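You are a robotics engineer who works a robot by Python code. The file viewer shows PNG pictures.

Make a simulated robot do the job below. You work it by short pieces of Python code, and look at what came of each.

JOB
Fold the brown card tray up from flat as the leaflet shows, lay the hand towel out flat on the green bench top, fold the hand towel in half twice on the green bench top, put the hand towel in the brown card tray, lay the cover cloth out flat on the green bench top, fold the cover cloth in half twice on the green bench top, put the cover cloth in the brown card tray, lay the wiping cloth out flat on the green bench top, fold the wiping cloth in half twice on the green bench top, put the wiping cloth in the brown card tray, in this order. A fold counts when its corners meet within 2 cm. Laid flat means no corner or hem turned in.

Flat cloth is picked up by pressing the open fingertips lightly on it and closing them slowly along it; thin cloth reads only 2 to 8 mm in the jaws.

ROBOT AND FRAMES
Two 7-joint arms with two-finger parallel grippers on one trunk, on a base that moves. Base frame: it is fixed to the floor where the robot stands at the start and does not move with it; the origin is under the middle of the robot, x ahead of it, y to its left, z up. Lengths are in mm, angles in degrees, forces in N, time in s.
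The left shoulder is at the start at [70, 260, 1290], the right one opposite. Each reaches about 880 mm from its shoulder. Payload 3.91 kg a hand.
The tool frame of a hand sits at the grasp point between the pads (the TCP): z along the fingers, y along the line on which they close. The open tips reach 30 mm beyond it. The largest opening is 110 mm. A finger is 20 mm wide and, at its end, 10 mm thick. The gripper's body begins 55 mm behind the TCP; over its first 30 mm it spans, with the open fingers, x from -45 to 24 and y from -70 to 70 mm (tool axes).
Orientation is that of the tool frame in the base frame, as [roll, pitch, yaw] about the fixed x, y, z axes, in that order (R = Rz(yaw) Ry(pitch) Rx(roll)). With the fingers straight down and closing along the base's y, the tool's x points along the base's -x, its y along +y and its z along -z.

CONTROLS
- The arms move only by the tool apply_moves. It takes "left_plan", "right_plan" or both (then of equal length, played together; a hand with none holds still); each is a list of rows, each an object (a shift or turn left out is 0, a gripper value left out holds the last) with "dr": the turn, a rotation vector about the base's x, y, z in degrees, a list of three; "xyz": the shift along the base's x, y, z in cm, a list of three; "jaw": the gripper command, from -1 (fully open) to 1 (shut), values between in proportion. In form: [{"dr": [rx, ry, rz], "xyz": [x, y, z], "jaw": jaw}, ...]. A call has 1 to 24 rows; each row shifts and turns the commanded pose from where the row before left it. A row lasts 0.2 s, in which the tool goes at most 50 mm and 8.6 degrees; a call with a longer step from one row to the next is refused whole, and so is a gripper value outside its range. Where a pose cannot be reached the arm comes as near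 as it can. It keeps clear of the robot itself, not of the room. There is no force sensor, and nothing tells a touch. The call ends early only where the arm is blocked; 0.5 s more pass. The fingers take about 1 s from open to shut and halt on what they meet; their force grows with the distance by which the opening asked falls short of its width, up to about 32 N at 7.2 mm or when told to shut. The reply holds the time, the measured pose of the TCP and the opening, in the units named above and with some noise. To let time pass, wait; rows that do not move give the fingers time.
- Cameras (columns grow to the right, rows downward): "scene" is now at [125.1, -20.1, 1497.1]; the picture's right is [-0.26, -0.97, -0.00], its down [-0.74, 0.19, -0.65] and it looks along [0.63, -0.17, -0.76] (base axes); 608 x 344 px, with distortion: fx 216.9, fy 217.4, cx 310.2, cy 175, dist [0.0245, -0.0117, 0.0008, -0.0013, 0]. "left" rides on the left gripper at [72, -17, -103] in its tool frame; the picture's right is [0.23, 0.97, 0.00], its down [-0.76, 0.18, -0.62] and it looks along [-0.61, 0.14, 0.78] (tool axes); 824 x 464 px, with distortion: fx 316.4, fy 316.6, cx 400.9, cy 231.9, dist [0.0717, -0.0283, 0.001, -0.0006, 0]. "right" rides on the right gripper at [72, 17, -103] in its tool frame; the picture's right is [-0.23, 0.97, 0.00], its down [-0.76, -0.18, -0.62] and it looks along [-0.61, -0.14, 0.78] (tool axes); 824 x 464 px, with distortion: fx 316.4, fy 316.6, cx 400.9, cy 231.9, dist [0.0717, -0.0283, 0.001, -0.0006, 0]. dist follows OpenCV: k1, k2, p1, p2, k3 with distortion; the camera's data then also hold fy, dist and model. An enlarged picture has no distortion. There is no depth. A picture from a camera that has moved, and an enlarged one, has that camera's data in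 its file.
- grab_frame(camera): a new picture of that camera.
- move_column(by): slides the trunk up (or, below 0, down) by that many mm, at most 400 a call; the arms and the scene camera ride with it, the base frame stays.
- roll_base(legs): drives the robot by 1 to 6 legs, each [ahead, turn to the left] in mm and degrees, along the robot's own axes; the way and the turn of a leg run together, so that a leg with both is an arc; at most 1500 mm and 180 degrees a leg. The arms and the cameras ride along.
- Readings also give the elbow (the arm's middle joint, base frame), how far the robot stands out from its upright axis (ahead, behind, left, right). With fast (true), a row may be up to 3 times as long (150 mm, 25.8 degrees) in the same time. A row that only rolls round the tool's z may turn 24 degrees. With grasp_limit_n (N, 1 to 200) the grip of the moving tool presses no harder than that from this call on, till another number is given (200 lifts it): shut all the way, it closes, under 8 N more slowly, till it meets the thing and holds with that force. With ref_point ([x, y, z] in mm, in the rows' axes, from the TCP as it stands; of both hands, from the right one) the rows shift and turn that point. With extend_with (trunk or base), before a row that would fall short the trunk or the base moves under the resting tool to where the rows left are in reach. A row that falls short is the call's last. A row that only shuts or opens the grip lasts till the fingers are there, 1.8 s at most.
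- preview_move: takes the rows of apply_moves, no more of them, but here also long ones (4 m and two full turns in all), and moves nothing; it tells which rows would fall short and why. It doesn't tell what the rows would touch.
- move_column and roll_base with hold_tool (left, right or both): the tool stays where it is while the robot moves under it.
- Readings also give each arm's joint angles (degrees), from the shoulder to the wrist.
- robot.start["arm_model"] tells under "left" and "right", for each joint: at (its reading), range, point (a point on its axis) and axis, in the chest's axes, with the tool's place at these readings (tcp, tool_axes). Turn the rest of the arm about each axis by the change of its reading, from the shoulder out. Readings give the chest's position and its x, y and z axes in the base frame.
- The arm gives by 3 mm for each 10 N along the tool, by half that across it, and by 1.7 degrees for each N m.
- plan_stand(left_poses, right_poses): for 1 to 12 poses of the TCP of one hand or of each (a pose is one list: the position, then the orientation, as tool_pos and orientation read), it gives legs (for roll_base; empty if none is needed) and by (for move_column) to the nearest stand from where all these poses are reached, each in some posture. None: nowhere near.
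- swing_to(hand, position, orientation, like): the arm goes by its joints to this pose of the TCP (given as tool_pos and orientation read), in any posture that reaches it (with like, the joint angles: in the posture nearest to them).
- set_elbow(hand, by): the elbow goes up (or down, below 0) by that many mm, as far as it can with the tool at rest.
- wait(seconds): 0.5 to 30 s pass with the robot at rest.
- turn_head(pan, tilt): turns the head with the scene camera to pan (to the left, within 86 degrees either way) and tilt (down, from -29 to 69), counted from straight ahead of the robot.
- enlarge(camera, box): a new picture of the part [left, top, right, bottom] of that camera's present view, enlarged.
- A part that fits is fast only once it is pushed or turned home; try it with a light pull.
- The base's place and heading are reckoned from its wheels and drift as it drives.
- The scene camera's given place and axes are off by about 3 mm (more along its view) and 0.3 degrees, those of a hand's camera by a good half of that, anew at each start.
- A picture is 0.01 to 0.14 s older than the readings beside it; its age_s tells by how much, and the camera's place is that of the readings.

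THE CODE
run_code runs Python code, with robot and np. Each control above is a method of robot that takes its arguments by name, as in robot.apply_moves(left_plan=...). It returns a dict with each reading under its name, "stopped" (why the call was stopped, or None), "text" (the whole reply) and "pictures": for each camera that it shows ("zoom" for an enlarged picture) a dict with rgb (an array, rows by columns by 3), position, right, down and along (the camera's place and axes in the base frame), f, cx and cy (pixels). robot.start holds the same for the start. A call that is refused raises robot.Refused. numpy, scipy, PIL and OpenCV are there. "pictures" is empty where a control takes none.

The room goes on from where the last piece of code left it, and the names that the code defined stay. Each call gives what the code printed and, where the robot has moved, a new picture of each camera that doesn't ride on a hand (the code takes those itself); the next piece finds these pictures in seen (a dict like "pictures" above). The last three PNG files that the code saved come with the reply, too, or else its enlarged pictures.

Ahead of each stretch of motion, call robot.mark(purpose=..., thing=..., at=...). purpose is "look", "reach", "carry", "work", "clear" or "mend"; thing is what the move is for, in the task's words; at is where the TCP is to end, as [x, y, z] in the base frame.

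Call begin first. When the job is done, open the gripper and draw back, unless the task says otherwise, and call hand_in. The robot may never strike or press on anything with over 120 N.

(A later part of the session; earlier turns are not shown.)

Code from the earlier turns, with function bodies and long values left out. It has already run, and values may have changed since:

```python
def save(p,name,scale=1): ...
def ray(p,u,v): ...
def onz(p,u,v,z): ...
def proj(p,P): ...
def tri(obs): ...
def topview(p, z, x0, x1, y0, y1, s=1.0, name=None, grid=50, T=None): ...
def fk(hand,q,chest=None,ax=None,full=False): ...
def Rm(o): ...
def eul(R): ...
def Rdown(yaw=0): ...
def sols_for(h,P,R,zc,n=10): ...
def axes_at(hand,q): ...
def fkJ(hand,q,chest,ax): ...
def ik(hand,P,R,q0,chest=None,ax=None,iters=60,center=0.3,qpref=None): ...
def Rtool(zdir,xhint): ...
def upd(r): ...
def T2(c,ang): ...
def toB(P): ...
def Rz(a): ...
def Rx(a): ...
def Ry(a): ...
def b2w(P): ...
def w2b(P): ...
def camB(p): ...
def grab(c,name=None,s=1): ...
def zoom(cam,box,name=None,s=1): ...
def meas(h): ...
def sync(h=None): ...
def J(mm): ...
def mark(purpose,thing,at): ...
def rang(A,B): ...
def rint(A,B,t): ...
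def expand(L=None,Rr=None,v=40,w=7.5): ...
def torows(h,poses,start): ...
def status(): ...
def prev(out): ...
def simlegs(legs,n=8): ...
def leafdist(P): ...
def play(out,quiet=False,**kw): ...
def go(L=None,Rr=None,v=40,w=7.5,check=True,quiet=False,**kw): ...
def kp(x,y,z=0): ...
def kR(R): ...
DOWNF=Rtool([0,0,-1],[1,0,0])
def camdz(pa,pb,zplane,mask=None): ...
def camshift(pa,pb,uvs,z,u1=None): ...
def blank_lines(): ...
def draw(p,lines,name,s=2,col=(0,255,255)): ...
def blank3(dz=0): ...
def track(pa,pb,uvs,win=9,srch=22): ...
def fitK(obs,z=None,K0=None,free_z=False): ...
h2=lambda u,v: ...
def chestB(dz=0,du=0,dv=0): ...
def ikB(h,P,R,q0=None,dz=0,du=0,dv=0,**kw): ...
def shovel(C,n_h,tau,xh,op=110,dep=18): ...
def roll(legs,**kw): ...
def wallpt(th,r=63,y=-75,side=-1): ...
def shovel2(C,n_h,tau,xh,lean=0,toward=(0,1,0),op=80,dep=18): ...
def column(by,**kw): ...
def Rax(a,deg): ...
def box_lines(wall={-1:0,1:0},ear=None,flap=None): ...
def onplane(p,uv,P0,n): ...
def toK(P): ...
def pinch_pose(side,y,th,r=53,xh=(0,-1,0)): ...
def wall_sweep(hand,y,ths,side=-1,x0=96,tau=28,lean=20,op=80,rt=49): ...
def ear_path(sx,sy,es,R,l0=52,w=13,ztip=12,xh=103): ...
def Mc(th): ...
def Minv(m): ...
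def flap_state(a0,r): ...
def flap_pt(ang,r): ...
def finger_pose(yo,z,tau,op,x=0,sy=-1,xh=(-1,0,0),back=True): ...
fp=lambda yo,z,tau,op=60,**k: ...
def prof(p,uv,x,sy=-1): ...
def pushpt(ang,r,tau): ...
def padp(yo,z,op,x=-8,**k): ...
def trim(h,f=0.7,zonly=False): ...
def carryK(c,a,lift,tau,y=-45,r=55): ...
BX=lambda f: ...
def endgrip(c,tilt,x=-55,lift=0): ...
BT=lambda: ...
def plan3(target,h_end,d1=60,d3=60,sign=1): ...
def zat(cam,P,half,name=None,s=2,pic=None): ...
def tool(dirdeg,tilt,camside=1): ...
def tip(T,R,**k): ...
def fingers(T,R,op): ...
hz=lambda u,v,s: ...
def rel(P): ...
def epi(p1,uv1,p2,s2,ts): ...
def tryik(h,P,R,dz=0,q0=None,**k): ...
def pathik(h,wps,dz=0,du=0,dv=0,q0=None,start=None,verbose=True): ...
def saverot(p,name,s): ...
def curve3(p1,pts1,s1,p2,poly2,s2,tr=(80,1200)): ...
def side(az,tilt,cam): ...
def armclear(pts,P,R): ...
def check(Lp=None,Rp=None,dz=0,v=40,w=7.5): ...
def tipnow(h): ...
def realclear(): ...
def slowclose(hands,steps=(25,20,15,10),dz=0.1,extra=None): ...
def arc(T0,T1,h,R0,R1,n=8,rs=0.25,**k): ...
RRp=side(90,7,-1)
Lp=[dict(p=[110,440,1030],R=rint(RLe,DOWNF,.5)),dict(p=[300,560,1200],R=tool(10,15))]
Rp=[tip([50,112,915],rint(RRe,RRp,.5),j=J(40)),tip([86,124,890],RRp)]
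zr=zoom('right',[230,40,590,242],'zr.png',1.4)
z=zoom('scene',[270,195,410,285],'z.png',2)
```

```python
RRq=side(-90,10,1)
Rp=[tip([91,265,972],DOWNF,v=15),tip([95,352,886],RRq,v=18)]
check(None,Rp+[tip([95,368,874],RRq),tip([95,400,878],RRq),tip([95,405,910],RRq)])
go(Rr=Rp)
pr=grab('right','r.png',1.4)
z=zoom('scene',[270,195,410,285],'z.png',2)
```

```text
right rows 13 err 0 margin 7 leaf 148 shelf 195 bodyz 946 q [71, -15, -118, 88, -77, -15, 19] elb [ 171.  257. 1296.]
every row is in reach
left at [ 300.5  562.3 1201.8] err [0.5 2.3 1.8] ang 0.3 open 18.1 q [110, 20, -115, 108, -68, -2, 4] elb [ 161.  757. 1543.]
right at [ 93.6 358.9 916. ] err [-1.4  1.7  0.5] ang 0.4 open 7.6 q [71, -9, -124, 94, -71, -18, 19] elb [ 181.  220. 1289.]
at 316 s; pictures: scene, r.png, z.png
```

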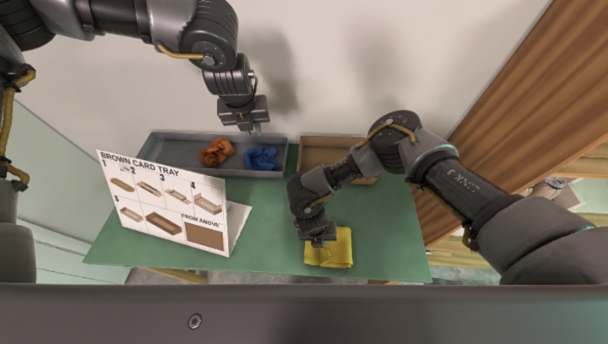

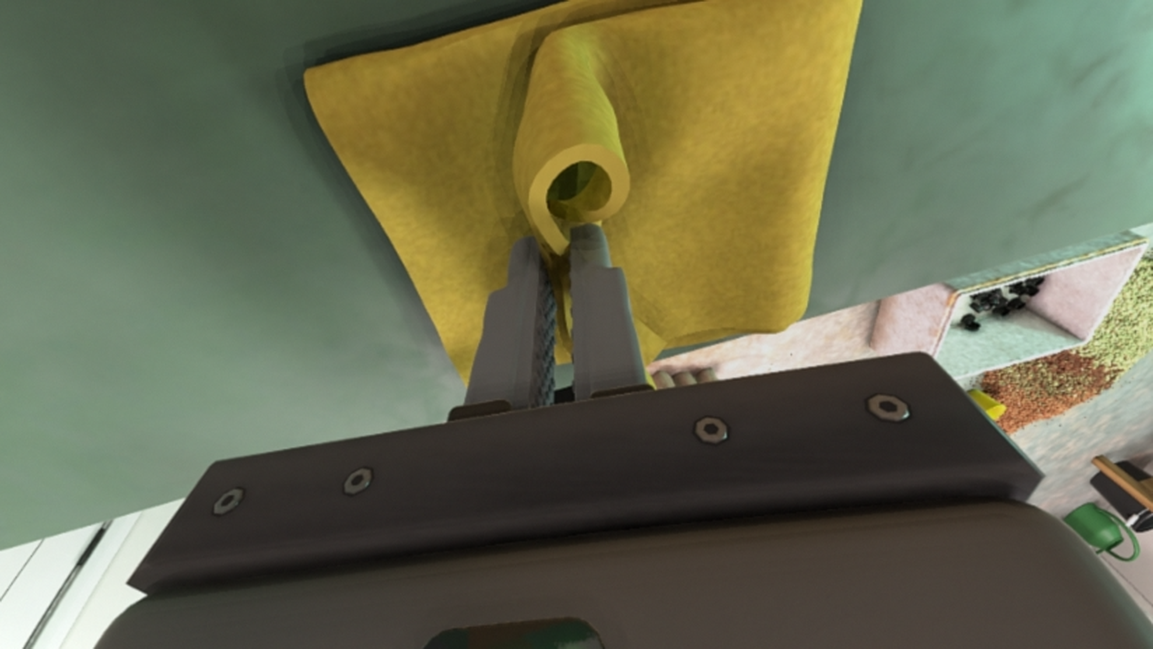

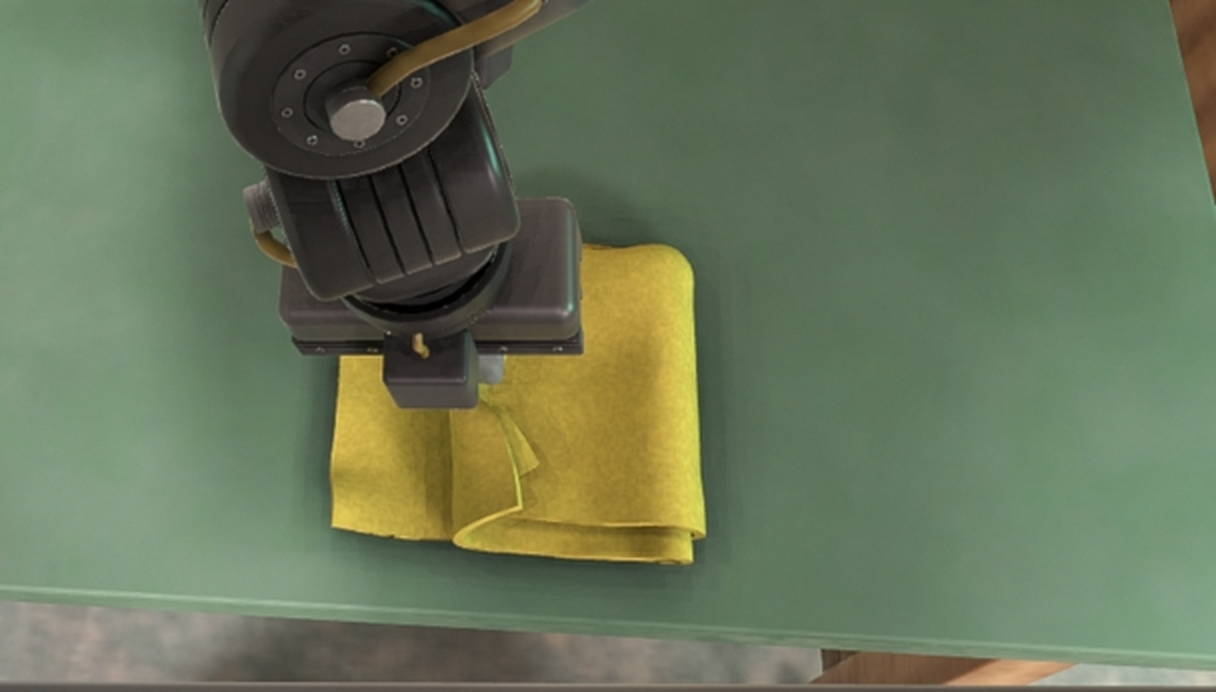

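```python
for px,zz in [((705,535),868),((693,560),866),((694,280),870),((333,527),861),((455,543),872),((670,245),872)]: print(px,onz(z,*hz(*px,2),zz).round(1))
for px,zz in [((305,73),860),((862,5),866),((810,305),866),((545,40),868)]: print('r',px,onz(pr,*hz(*px,1.4),zz).round(1))
print(tri([(z,*hz(521,507,2)),(pr,*hz(662,345,1.4))]),tri([(z,*hz(539,465,2)),(pr,*hz(662,345,1.4))]))
```

```text
(705, 535) [ 30.4 249.7 868. ]
(693, 560) [ 20.6 255.  866. ]
(694, 280) [140.2 248.3 870. ]
(333, 527) [ 27.9 407.5 861. ]
(455, 543) [ 21.7 355.5 872. ]
(670, 245) [155.7 258.8 872. ]
r (305, 73) [158.3 410.8 860. ]
r (862, 5) [134.9 245.9 866. ]
r (810, 305) [ 20.2 247.6 866. ]
r (545, 40) [150.8 342.1 868. ]
(array([ 35.9, 325.4, 881.6]), [3.1, 3.1]) (array([ 49.2, 323.9, 895.2]), [2.0, 2.0])
at 316 s; pictures: none, as the robot has not moved
```

```python
Rp=[tip([96,373,875],RRq,v=10),tip([96,375,876],RRq,j=J(24),n=3),tip([96,404,879],RRq,v=10),tip([96,408,905],RRq,v=20)]
go(Rr=Rp[:1],quiet=True)
mark('clear','hand towel',[96,412,935])
go(Rr=Rp[1:])
pr=grab('right','r.png',1.4)
z=zoom('scene',[270,195,410,285],'z.png',2)
```

```text
left at [ 300.4  562.  1201.9] err [0.4 2.  1.9] ang 0.3 open 18.1 q [110, 20, -116, 108, -68, -2, 4] elb [ 161.  757. 1543.]
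right at [ 94.  414.1 932.9] err [-2.   0.9 -1.6] ang 0.1 open 24.1 q [72, -17, -121, 87, -73, -12, 19] elb [ 168.  267. 1301.]
at 320 s; pictures: scene, r.png, z.png
```

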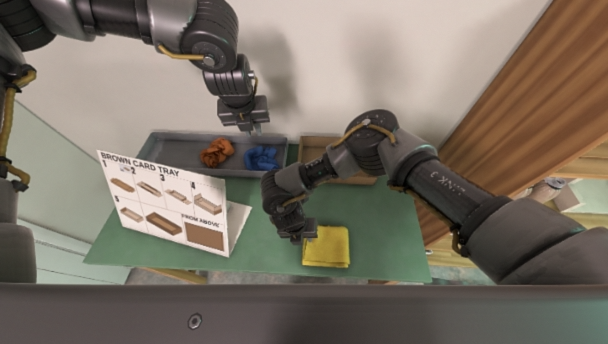

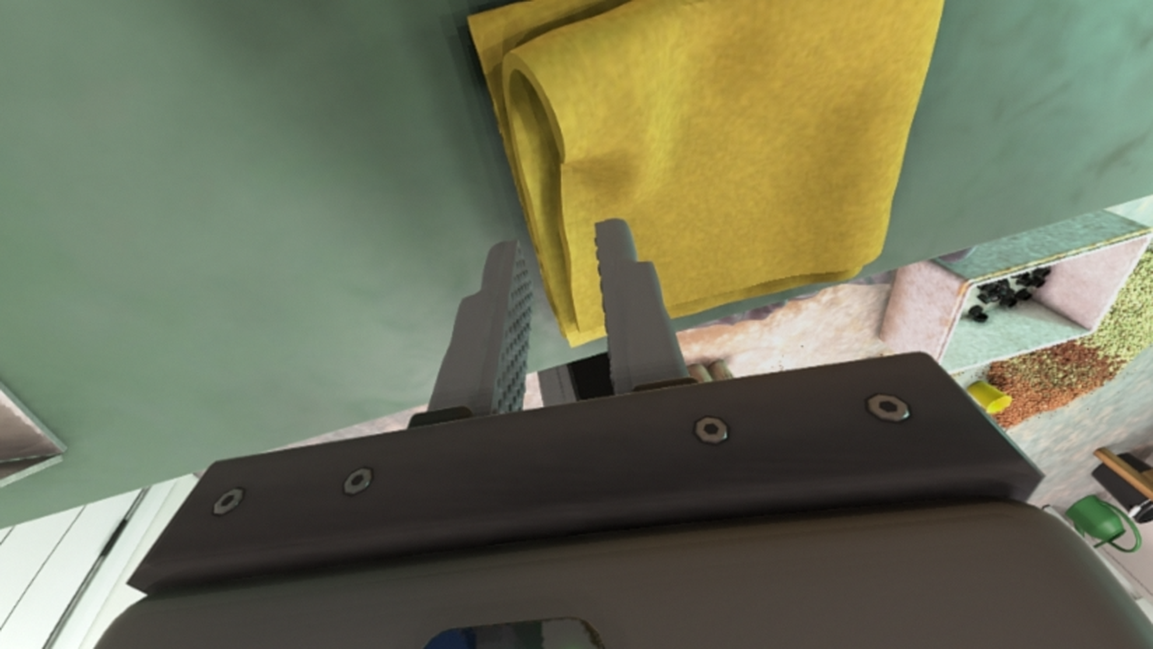

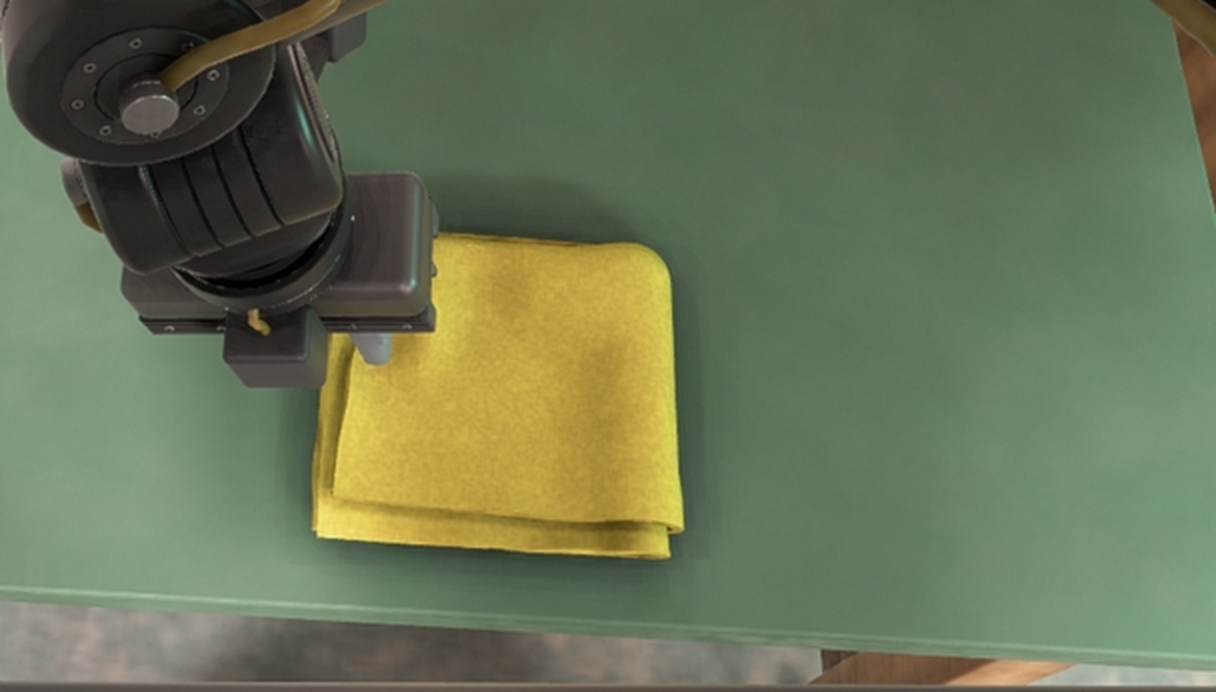

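```python
z1=zoom('scene',[292,245,332,272],'z1.png',1.6)
zr1=zoom('right',[340,170,500,270],'zr1.png',1.4)
zr2=zoom('right',[270,0,510,136],'zr2.png',1.4)
```

```text
at 320 s; pictures: z1.png, zr1.png, zr2.png
```

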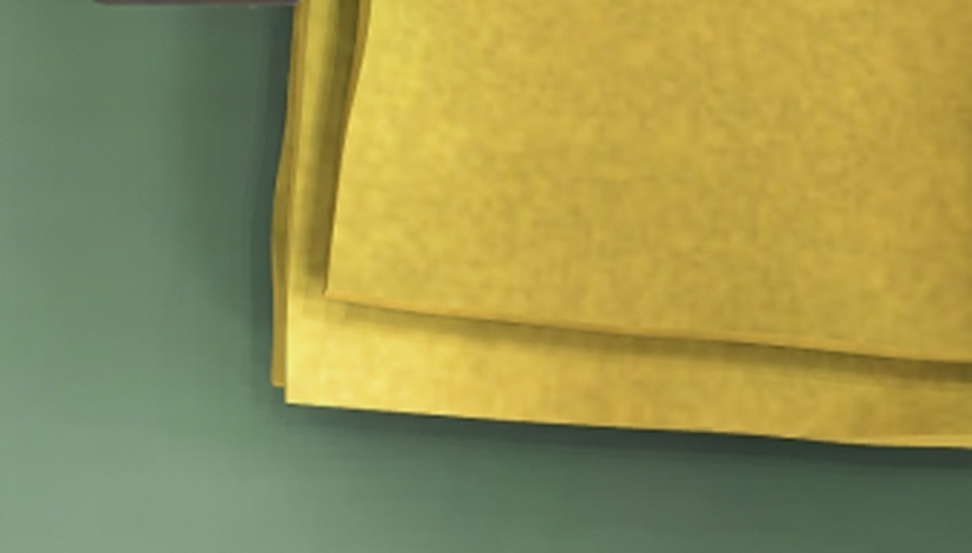

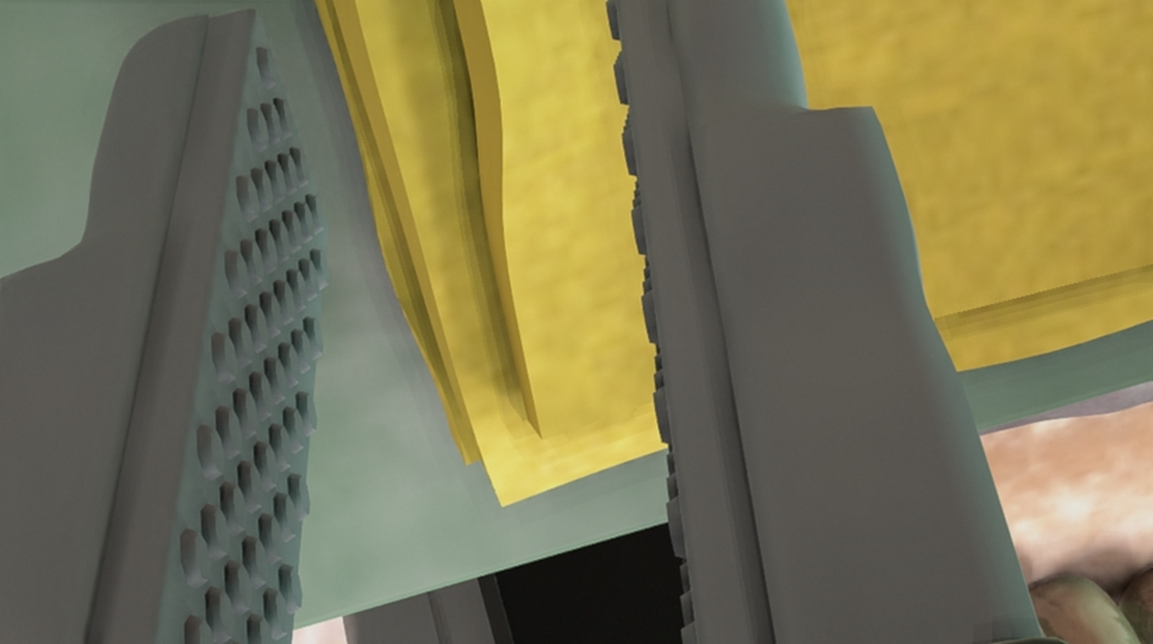

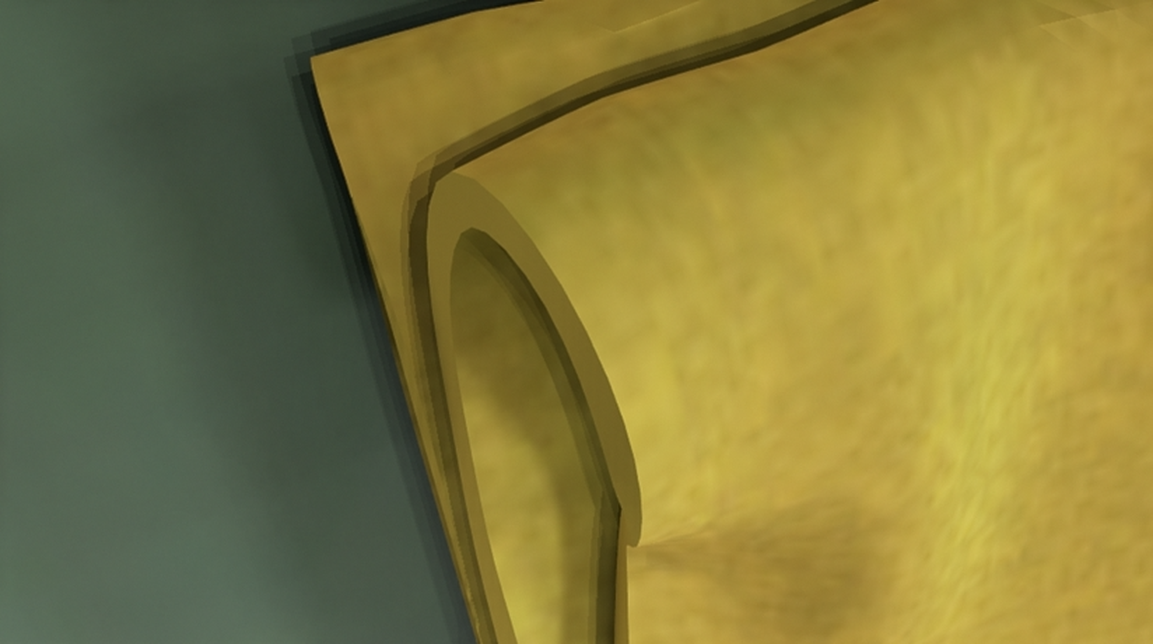

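```python
X={}
for k,a,b in [('top',(327,295),(541,437)),('third',(287,403),(502,505)),('second',(273,385),(467,463))]:
    X[k],r=tri([(z1,*hz(*a,1.6)),(zr1,*hz(*b,1.4))]); print(k,X[k].round(1),r)
for a,b in [('top','third'),('top','second'),('third','second')]: print(a,b,np.linalg.norm(X[a]-X[b]).round(1))
print(onz(zr2,*hz(312,58,1.4),859).round(1),onz(zr2,*hz(445,177,1.4),868).round(1))
for px,zz in [((683,530),870),((670,556),866),((670,275),872),((640,243),874)]: print(px,onz(z,*hz(*px,2),zz).round(1))
```

```text
top [ 37.5 408.8 876.4] [0.9, 0.9]
third [ 22.7 414.4 867.7] [0.9, 0.9]
second [ 26.2 416.9 863.3] [0.8, 0.8]
top third 18.0
top second 19.1
third second 6.1
[160.8 417.7 859. ] [149.6 408.9 868. ]
(683, 530) [ 31.8 259.  870. ]
(670, 556) [ 22.  264.4 866. ]
(670, 275) [141.8 259.4 872. ]
(640, 243) [155.7 272.8 874. ]
at 320 s; pictures: none, as the robot has not moved
```

```python
RRp=side(90,12.5,-1)
mark('reach','hand towel',[88,276,890])
go(Rr=[tip([92,340,910],DOWNF,j=J(55)),tip([88,280,897],RRp)],v=30)
z=zoom('scene',[285,210,385,280],'z.png',2)
zr=zoom('right',[120,0,700,326],None)
draw(zr,fingers(np.array([88,281.5,858.]),RRp,55),'zr.png',1.4)
```

```text
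left at [ 300.6  562.9 1201.6] err [0.6 2.9 1.6] ang 0.3 open 18.1 q [110, 20, -116, 108, -68, -2, 4] elb [ 161.  757. 1543.]
right at [ 86.8 275.6 925.2] err [-1.2  2.1 -1.1] ang 0.3 open 54.8 q [70, 22, -123, 116, -45, -34, -6] elb [ 183.   18. 1286.]
at 322 s; pictures: scene, z.png, zr.png
```

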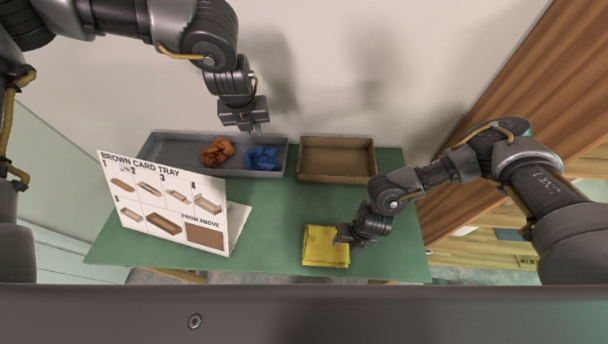

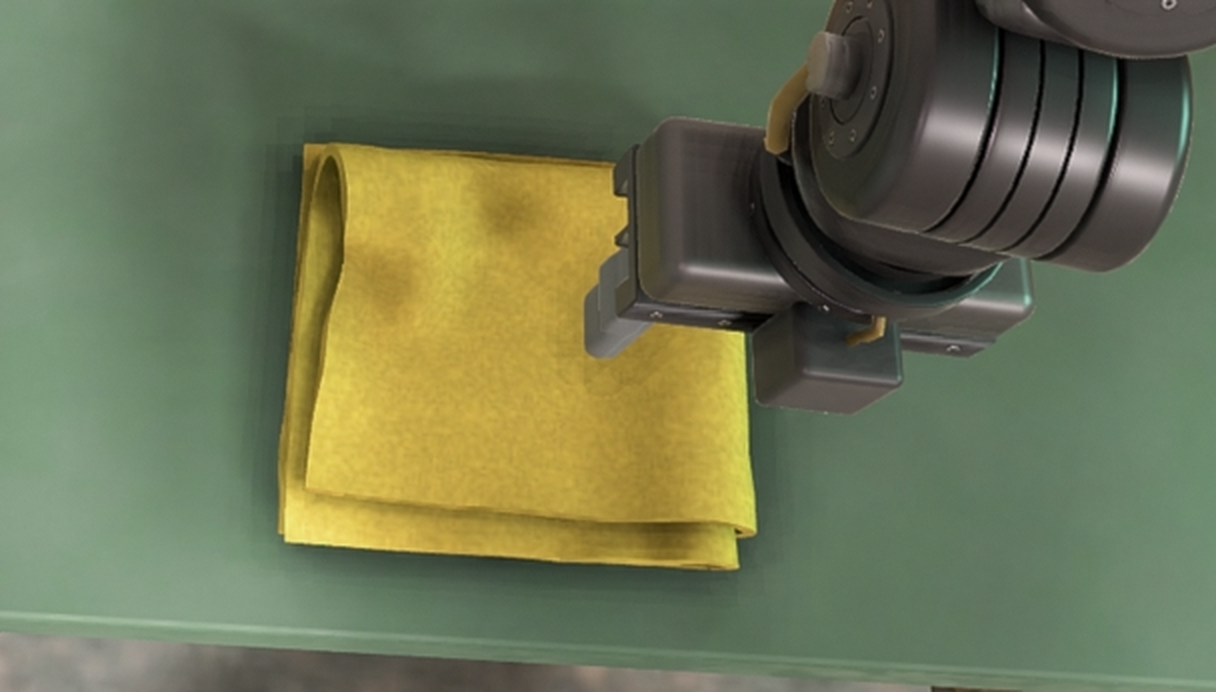

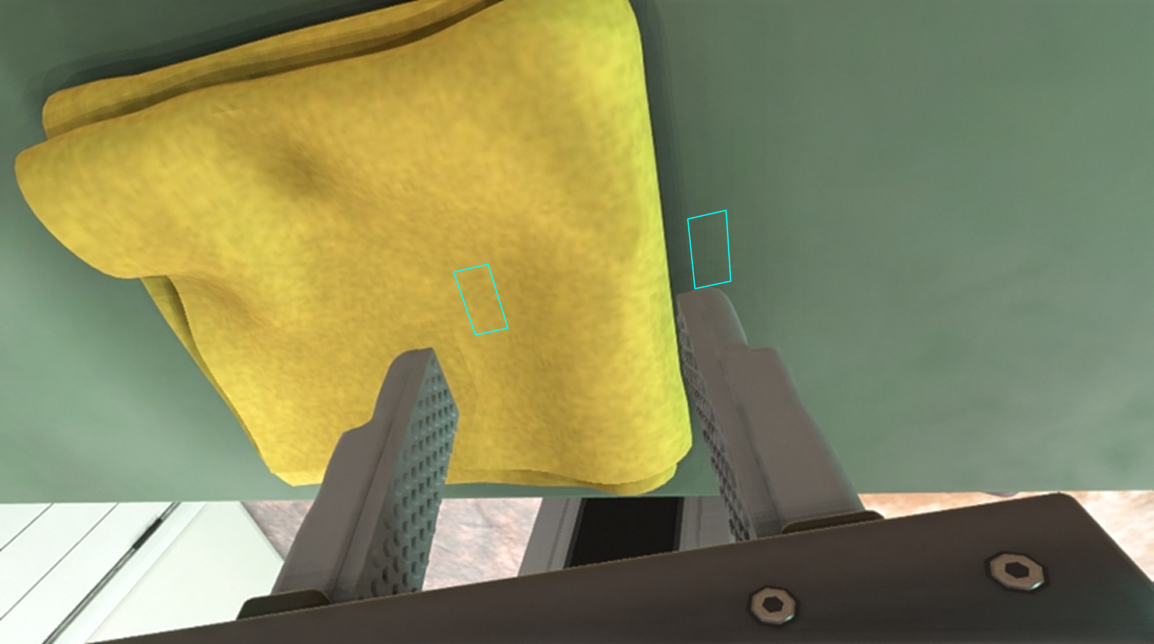

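```python
go(Rr=[tip([89,280.5,872],RRp,v=20),tip([89,280.5,858],RRp,v=5)])
W_=[tip([89,280.5,858],side(90,t,-1),j=J(o)) for o,t in [(49,13.5),(43,15),(37,17),(31,19),(25,21)]]+[tip([89,280.5,858.3],side(90,21,-1),j=1,n=3)]
go(Rr=W_)
zr=zoom('right',[180,0,640,260],'zr.png',1.4)
z=zoom('scene',[285,210,385,280],'z.png',2)
```

```text
left at [ 300.1  562.  1202.1] err [0.1 2.  2.1] ang 0.3 open 18.1 q [110, 20, -116, 108, -68, -2, 4] elb [ 161.  757. 1543.]
right at [ 88.4 274.7 888. ] err [-0.6  0.7  0.7] ang 0.3 open 54.8 q [65, 22, -124, 109, -40, -33, -13] elb [ 169.   17. 1260.]
left at [ 299.8  560.2 1199.8] err [-0.2  0.2 -0.2] ang 0.3 open 18.1 q [110, 20, -116, 108, -68, -2, 4] elb [ 159.  754. 1540.]
right at [ 88.9 270.7 887.2] err [-0.1  1.   0.9] ang 0.2 open 13.8 q [63, 29, -124, 110, -27, -30, -26] elb [ 146.  -26. 1258.]
at 326 s; pictures: scene, zr.png, z.png
```

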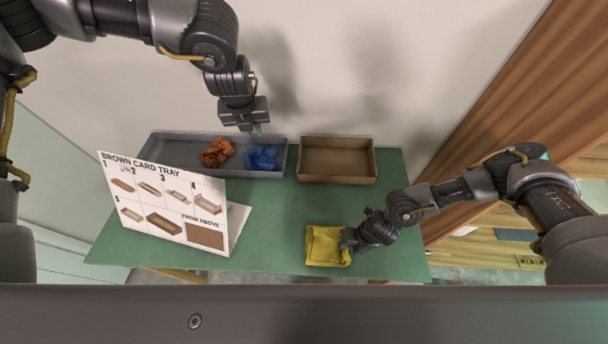

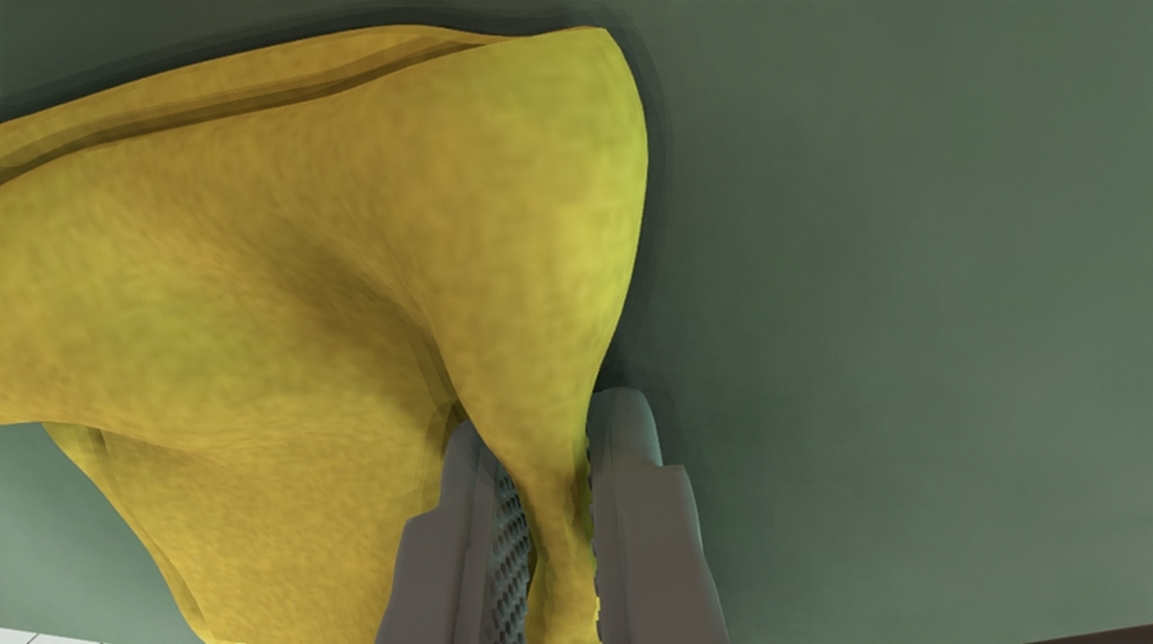

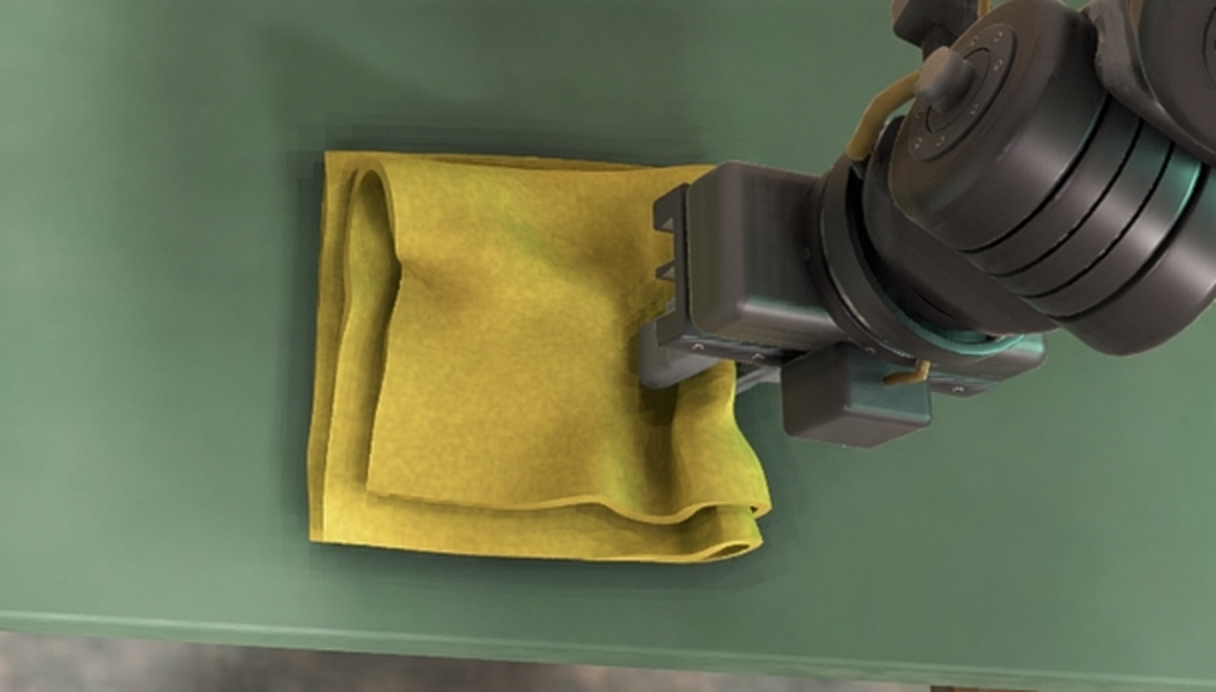

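```python
for px,zz in [((311,541),861),((325,543),865),((367,491),873)]: print(px,onz(z,*hz(*px,2),zz).round(1))
mark('carry','hand towel',[200,330,1100])
go(Rr=[tip([90,290,880],side(90,21,-1),v=12),tip([95,365,965],side(90,10,-1),v=22),tip([190,340,1075],Rz(40)@DOWNF,v=28)])
pr=grab('right','r.png',1.4)
z=zat('scene',[190,340,1010],60,'z.png',2)
```

```text
(311, 541) [ 24.3 404.8 861. ]
(325, 543) [ 23.2 400.  865. ]
(367, 491) [ 38.5 386.7 873. ]
left at [ 299.2  561.1 1202.2] err [-0.8  1.1  2.2] ang 0.3 open 18.1 q [110, 20, -116, 108, -68, -2, 4] elb [ 161.  753. 1542.]
right at [ 189.4  340.8 1101.6] err [-0.6  0.8 -3.4] ang 0.1 open 9.6 q [98, 5, -115, 111, -65, 0, -24] elb [ 222.  132. 1468.]
at 331 s; pictures: scene, r.png, z.png
```

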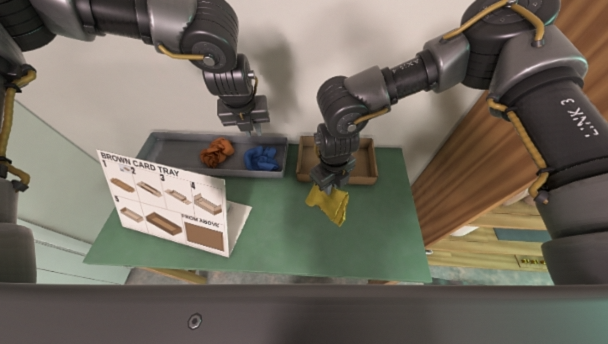

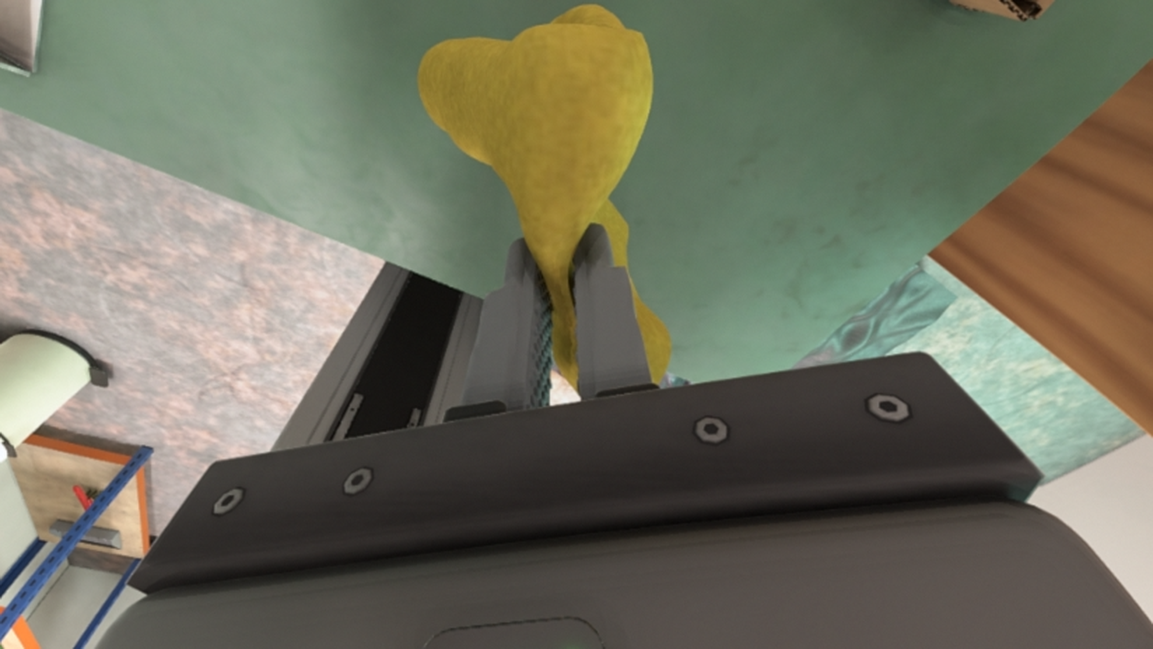

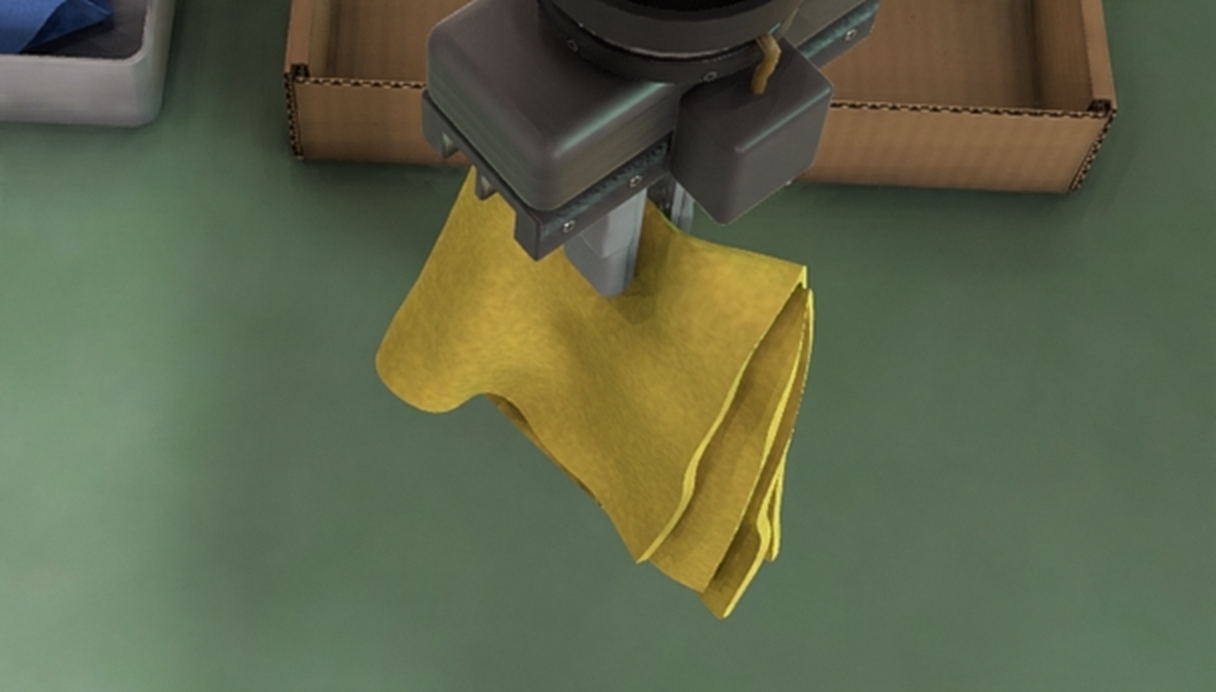

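```python
mark('carry','hand towel',[490,230,890])
roll([[115,0]]); sync(); status()
p=grab('scene','s.png',2)
Rp=[tip([350,240,1050],side(0,45,1)),tip([365,230,985],side(0,50,1)),tip([395,230,945],side(0,50,1)),tip([445,230,905],side(0,40,1)),tip([490,230,868],side(0,25,1))]
check(None,Rp)
```

```text
None [310.6, 18.3, -11.5] [-114.1  381.  1427.8]
left at [ 423.2  567.9 1198.8] err [0. 0. 0.] ang 0.0 open 18.1 q [110, 20, -116, 108, -68, -2, 4] elb [ 279.  764. 1539.]
right at [ 311.3  348.2 1099.5] err [0. 0. 0.] ang 0.0 open 9.6 q [98, 5, -115, 111, -65, 0, -24] elb [ 338.  140. 1469.]
right rows 17 err 176 margin 0 leaf 241 shelf 174 bodyz 915 q [72, 17, -122, 77, -37, -31, -120] elb [ 317.   54. 1295.]
right hand would fall short: row 9, 10, 11 (row 9: joint 3, 5 at its end (1 is at the shoulder); short by 10.0 mm and 6.0 degrees; another posture of the arm reaches the last pose; with extend_with the robot looks for a place from which the rows are in reach)
at 333 s; pictures: scene, s.png
```

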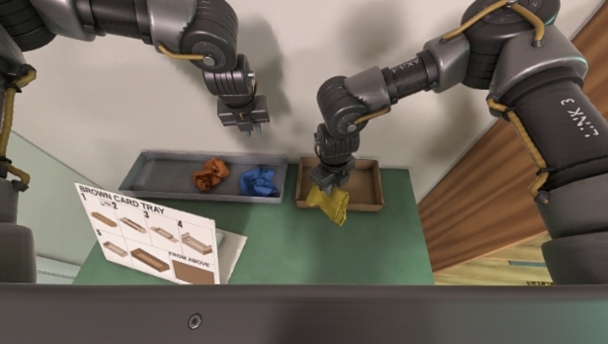

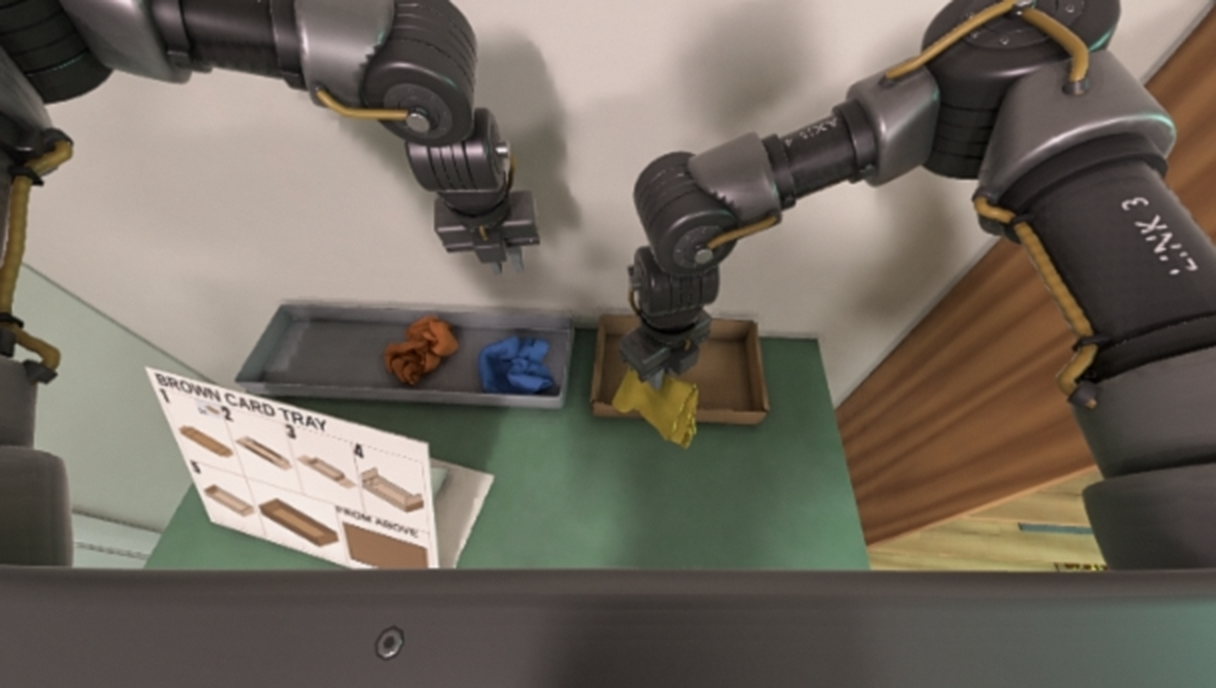

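```python
zt=zoom('scene',[280,145,400,225],'z.png',2)
print('A az0 t42'); check(None,[tip([370,240,1050],side(12,35,1)),tip([370,235,985],side(12,42,1)),tip([398,235,945],side(12,45,1)),tip([445,235,905],side(12,42,1)),tip([490,235,868],side(10,25,1))])
print('B az95'); check(None,[tip([380,300,1075],Rz(-60)@DOWNF),tip([440,210,1060],side(100,35,1)),tip([445,180,985],side(95,55,1)),tip([445,230,945],side(95,55,1)),tip([445,300,905],side(95,42,1)),tip([445,370,868],side(95,20,1))])
```

```text
A az0 t42
right rows 19 err 0 margin 3 leaf 247 shelf 105 bodyz 915 q [68, 22, -114, 77, -35, -31, -139] elb [ 303.   27. 1278.]
every row is in reach
B az95
right rows 41 err 0 margin 17 leaf 244 shelf 25 bodyz 921 q [59, 8, -85, 50, -58, -6, 121] elb [ 294.  122. 1233.]
every row is in reach
at 335 s; pictures: scene, z.png
```

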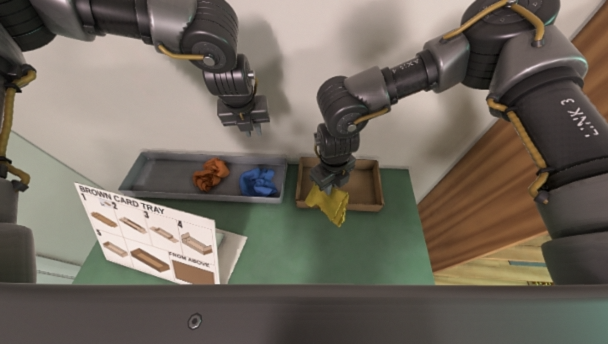

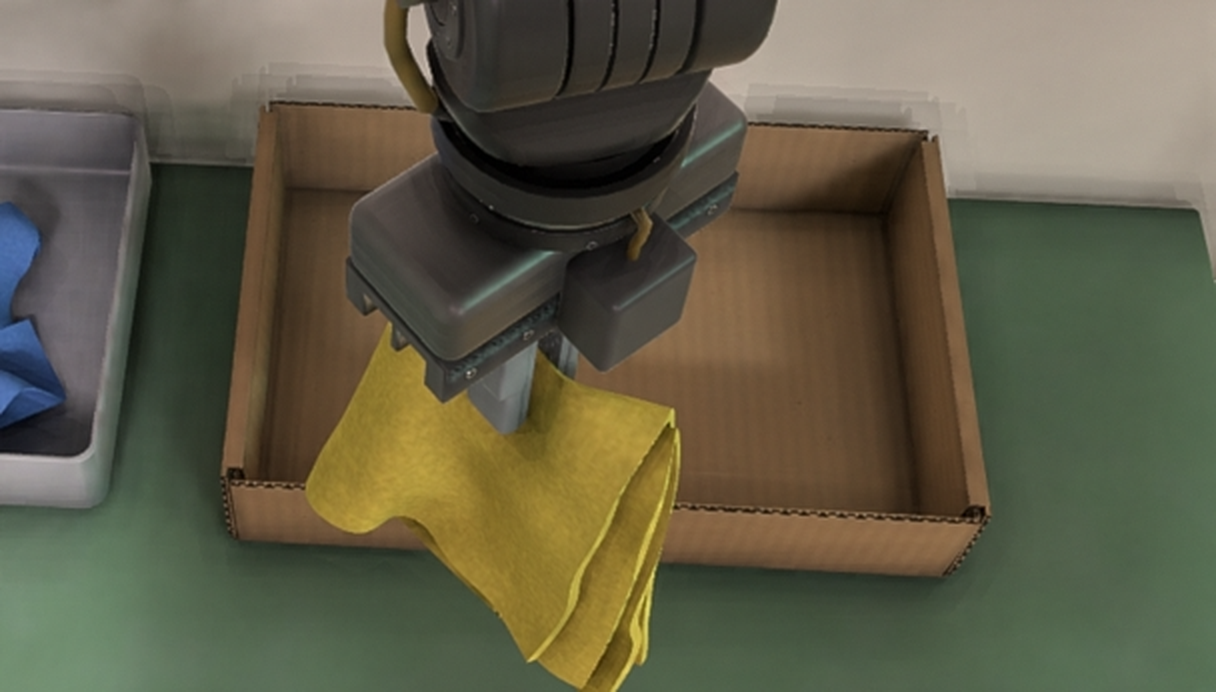

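```python
for px,zz in [((288,188),855),((887,213),855),((274,103),919),((925,131),919),((245,482),919),((965,517),919),((233,539),853),((947,575),853),((1199,210),853)]: print(px,onz(zt,*hz(*px,2),zz).round(1))
```

```text
(288, 188) [541.  444.9 855. ]
(887, 213) [540.1 146.9 855. ]
(274, 103) [544.8 450.  919. ]
(925, 131) [542.9 144.1 919. ]
(245, 482) [345.9 448.2 919. ]
(965, 517) [344.2 151.2 919. ]
(233, 539) [350. 457. 853.]
(947, 575) [347.7 140.7 853. ]
(1199, 210) [550.7  -9.1 853. ]
at 335 s; pictures: none, as the robot has not moved
```

```python
Rp=[tip([380,320,1075],Rz(-70)@DOWNF,w=12),tip([442,260,1060],side(100,30,1),w=8),tip([445,220,1000],side(93,55,1),w=7)]
Rp[0]['w']=8.2
check(None,Rp)
```

```text
right rows 31 err 0 margin 16 leaf 243 shelf 32 bodyz 991 q [59, 42, -81, 72, -46, 32, 119] elb [ 240.  -92. 1276.]
every row is in reach
at 335 s; pictures: scene
```

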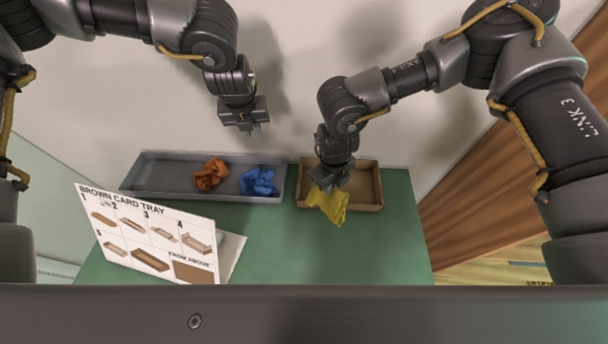

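```python
Rp=[tip([380,325,1075],Rz(-70)@DOWNF,w=8.2),tip([442,270,1060],side(100,30,1),w=8.2),tip([445,232,1000],side(93,55,1),w=7)]
mark('carry','hand towel',[445,375,895])
go(Rr=Rp); realclear()
pr=grab('right','r.png',1.4)
z=zoom('scene',[290,140,410,220],'z.png',2)
```

```text
left at [ 418.7  567.3 1202.3] err [-4.5 -0.6  3.5] ang 0.2 open 18.1 q [110, 20, -115, 108, -68, -2, 4] elb [ 278.  763. 1541.]
right at [ 444.2  209.4 1019.5] err [-2.1  2.   2.3] ang 0.2 open 9.2 q [62, 41, -86, 73, -42, 33, 123] elb [ 244.  -86. 1281.]
left leaf/shelf/bodyz [ 203.  690. 1244.]
right leaf/shelf/bodyz [484.  38. 993.]
at 344 s; pictures: scene, r.png, z.png
```

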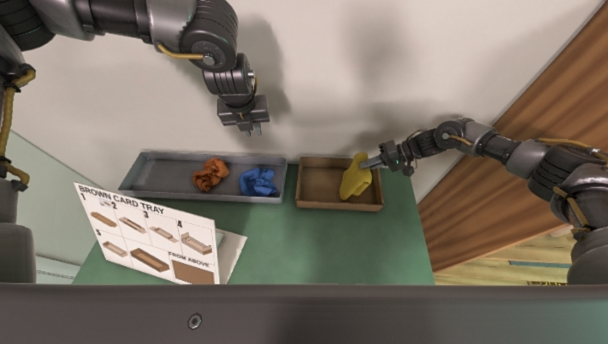

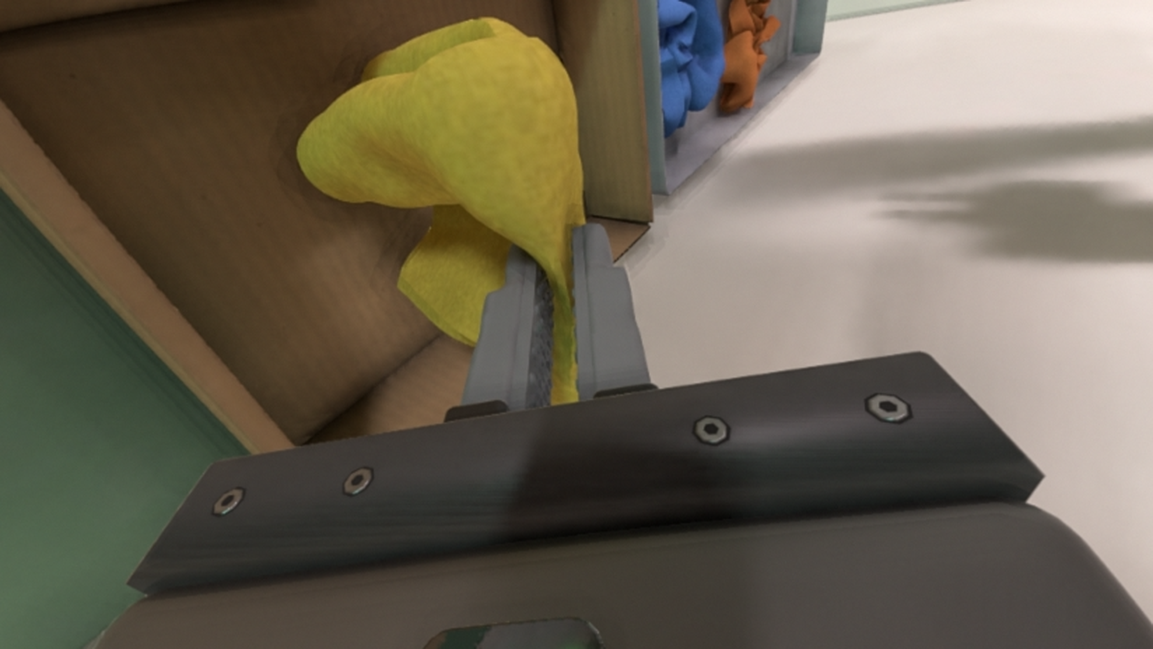

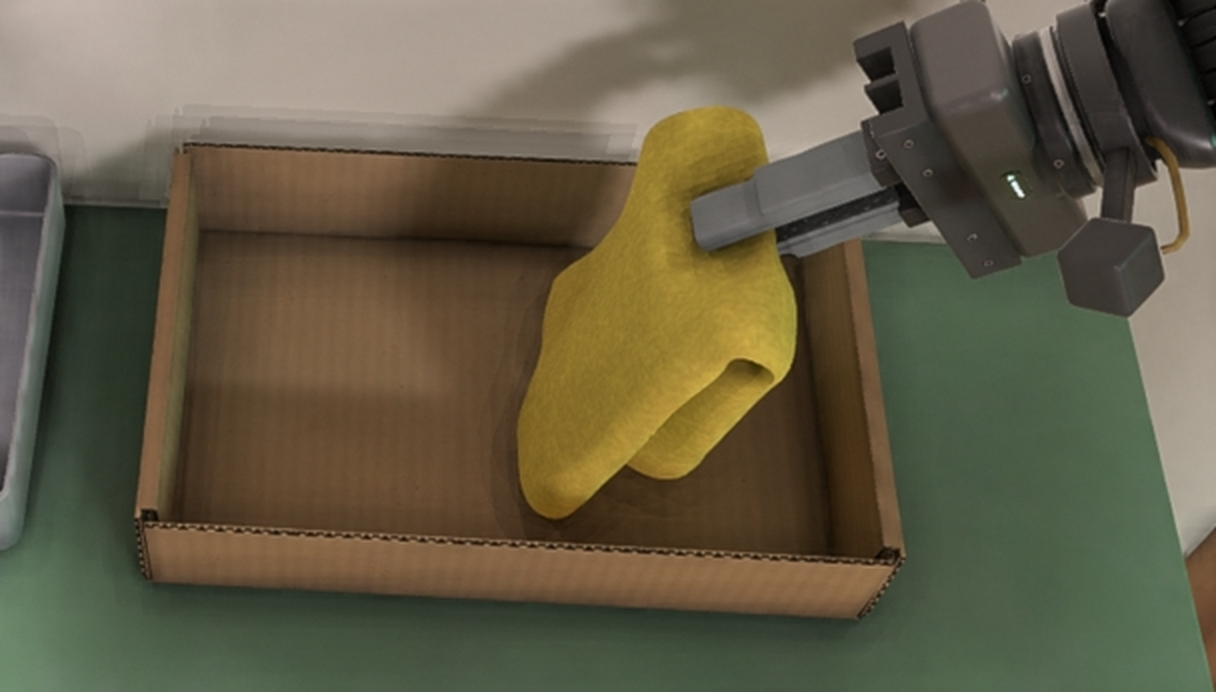

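```python
for a,b in [((552,518),(480,18)),((552,518),(380,58)),((665,478),(300,155)),((665,478),(320,190)),((556,280),(400,285)),((556,280),(430,228))]:
    print(a,b,*tri([(z,*hz(*a,2)),(pr,*hz(*b,1.4))]))
```

```text
(552, 518) (480, 18) [365.4 290.2 927.6] [13.0, 13.0]
(552, 518) (380, 58) [380.4 279.5 875.6] [2.3, 2.3]
(665, 478) (300, 155) [407.2 226.5 867.3] [2.3, 2.3]
(665, 478) (320, 190) [418.8 226.8 859.1] [9.1, 9.1]
(556, 280) (400, 285) [515.9 264.4 837.3] [12.8, 12.8]
(556, 280) (430, 228) [475.1 271.2 890.8] [17.0, 17.0]
at 344 s; pictures: none, as the robot has not moved
```

```python
Rp=[tip([446,255,980],side(92,55,1)),tip([447,300,950],side(92,55,1)),tip([447,338,918],side(92,45,1)),tip([447,370,892],side(92,28,1)),tip([447,385,880],side(92,18,1))]
check(None,Rp,v=18,w=5)
go(Rr=Rp,v=18,w=5)
pr=grab('right','r.png',1.4)
z=zoom('scene',[290,140,410,220],'z.png',2)
```

```text
right rows 15 err 0 margin 22 leaf 330 shelf 49 bodyz 929 q [59, 5, -80, 47, -62, -12, 123] elb [ 289.  141. 1234.]
every row is in reach
left at [ 418.6  567.6 1202.3] err [-4.6 -0.3  3.5] ang 0.3 open 18.1 q [110, 20, -115, 108, -68, -2, 4] elb [ 278.  763. 1541.]
right at [443.9 375.8 910.9] err [-3.4  0.   2.4] ang 0.4 open 9.1 q [66, 5, -100, 54, -52, 1, 137] elb [ 305.  137. 1264.]
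at 348 s; pictures: scene, r.png, z.png
```

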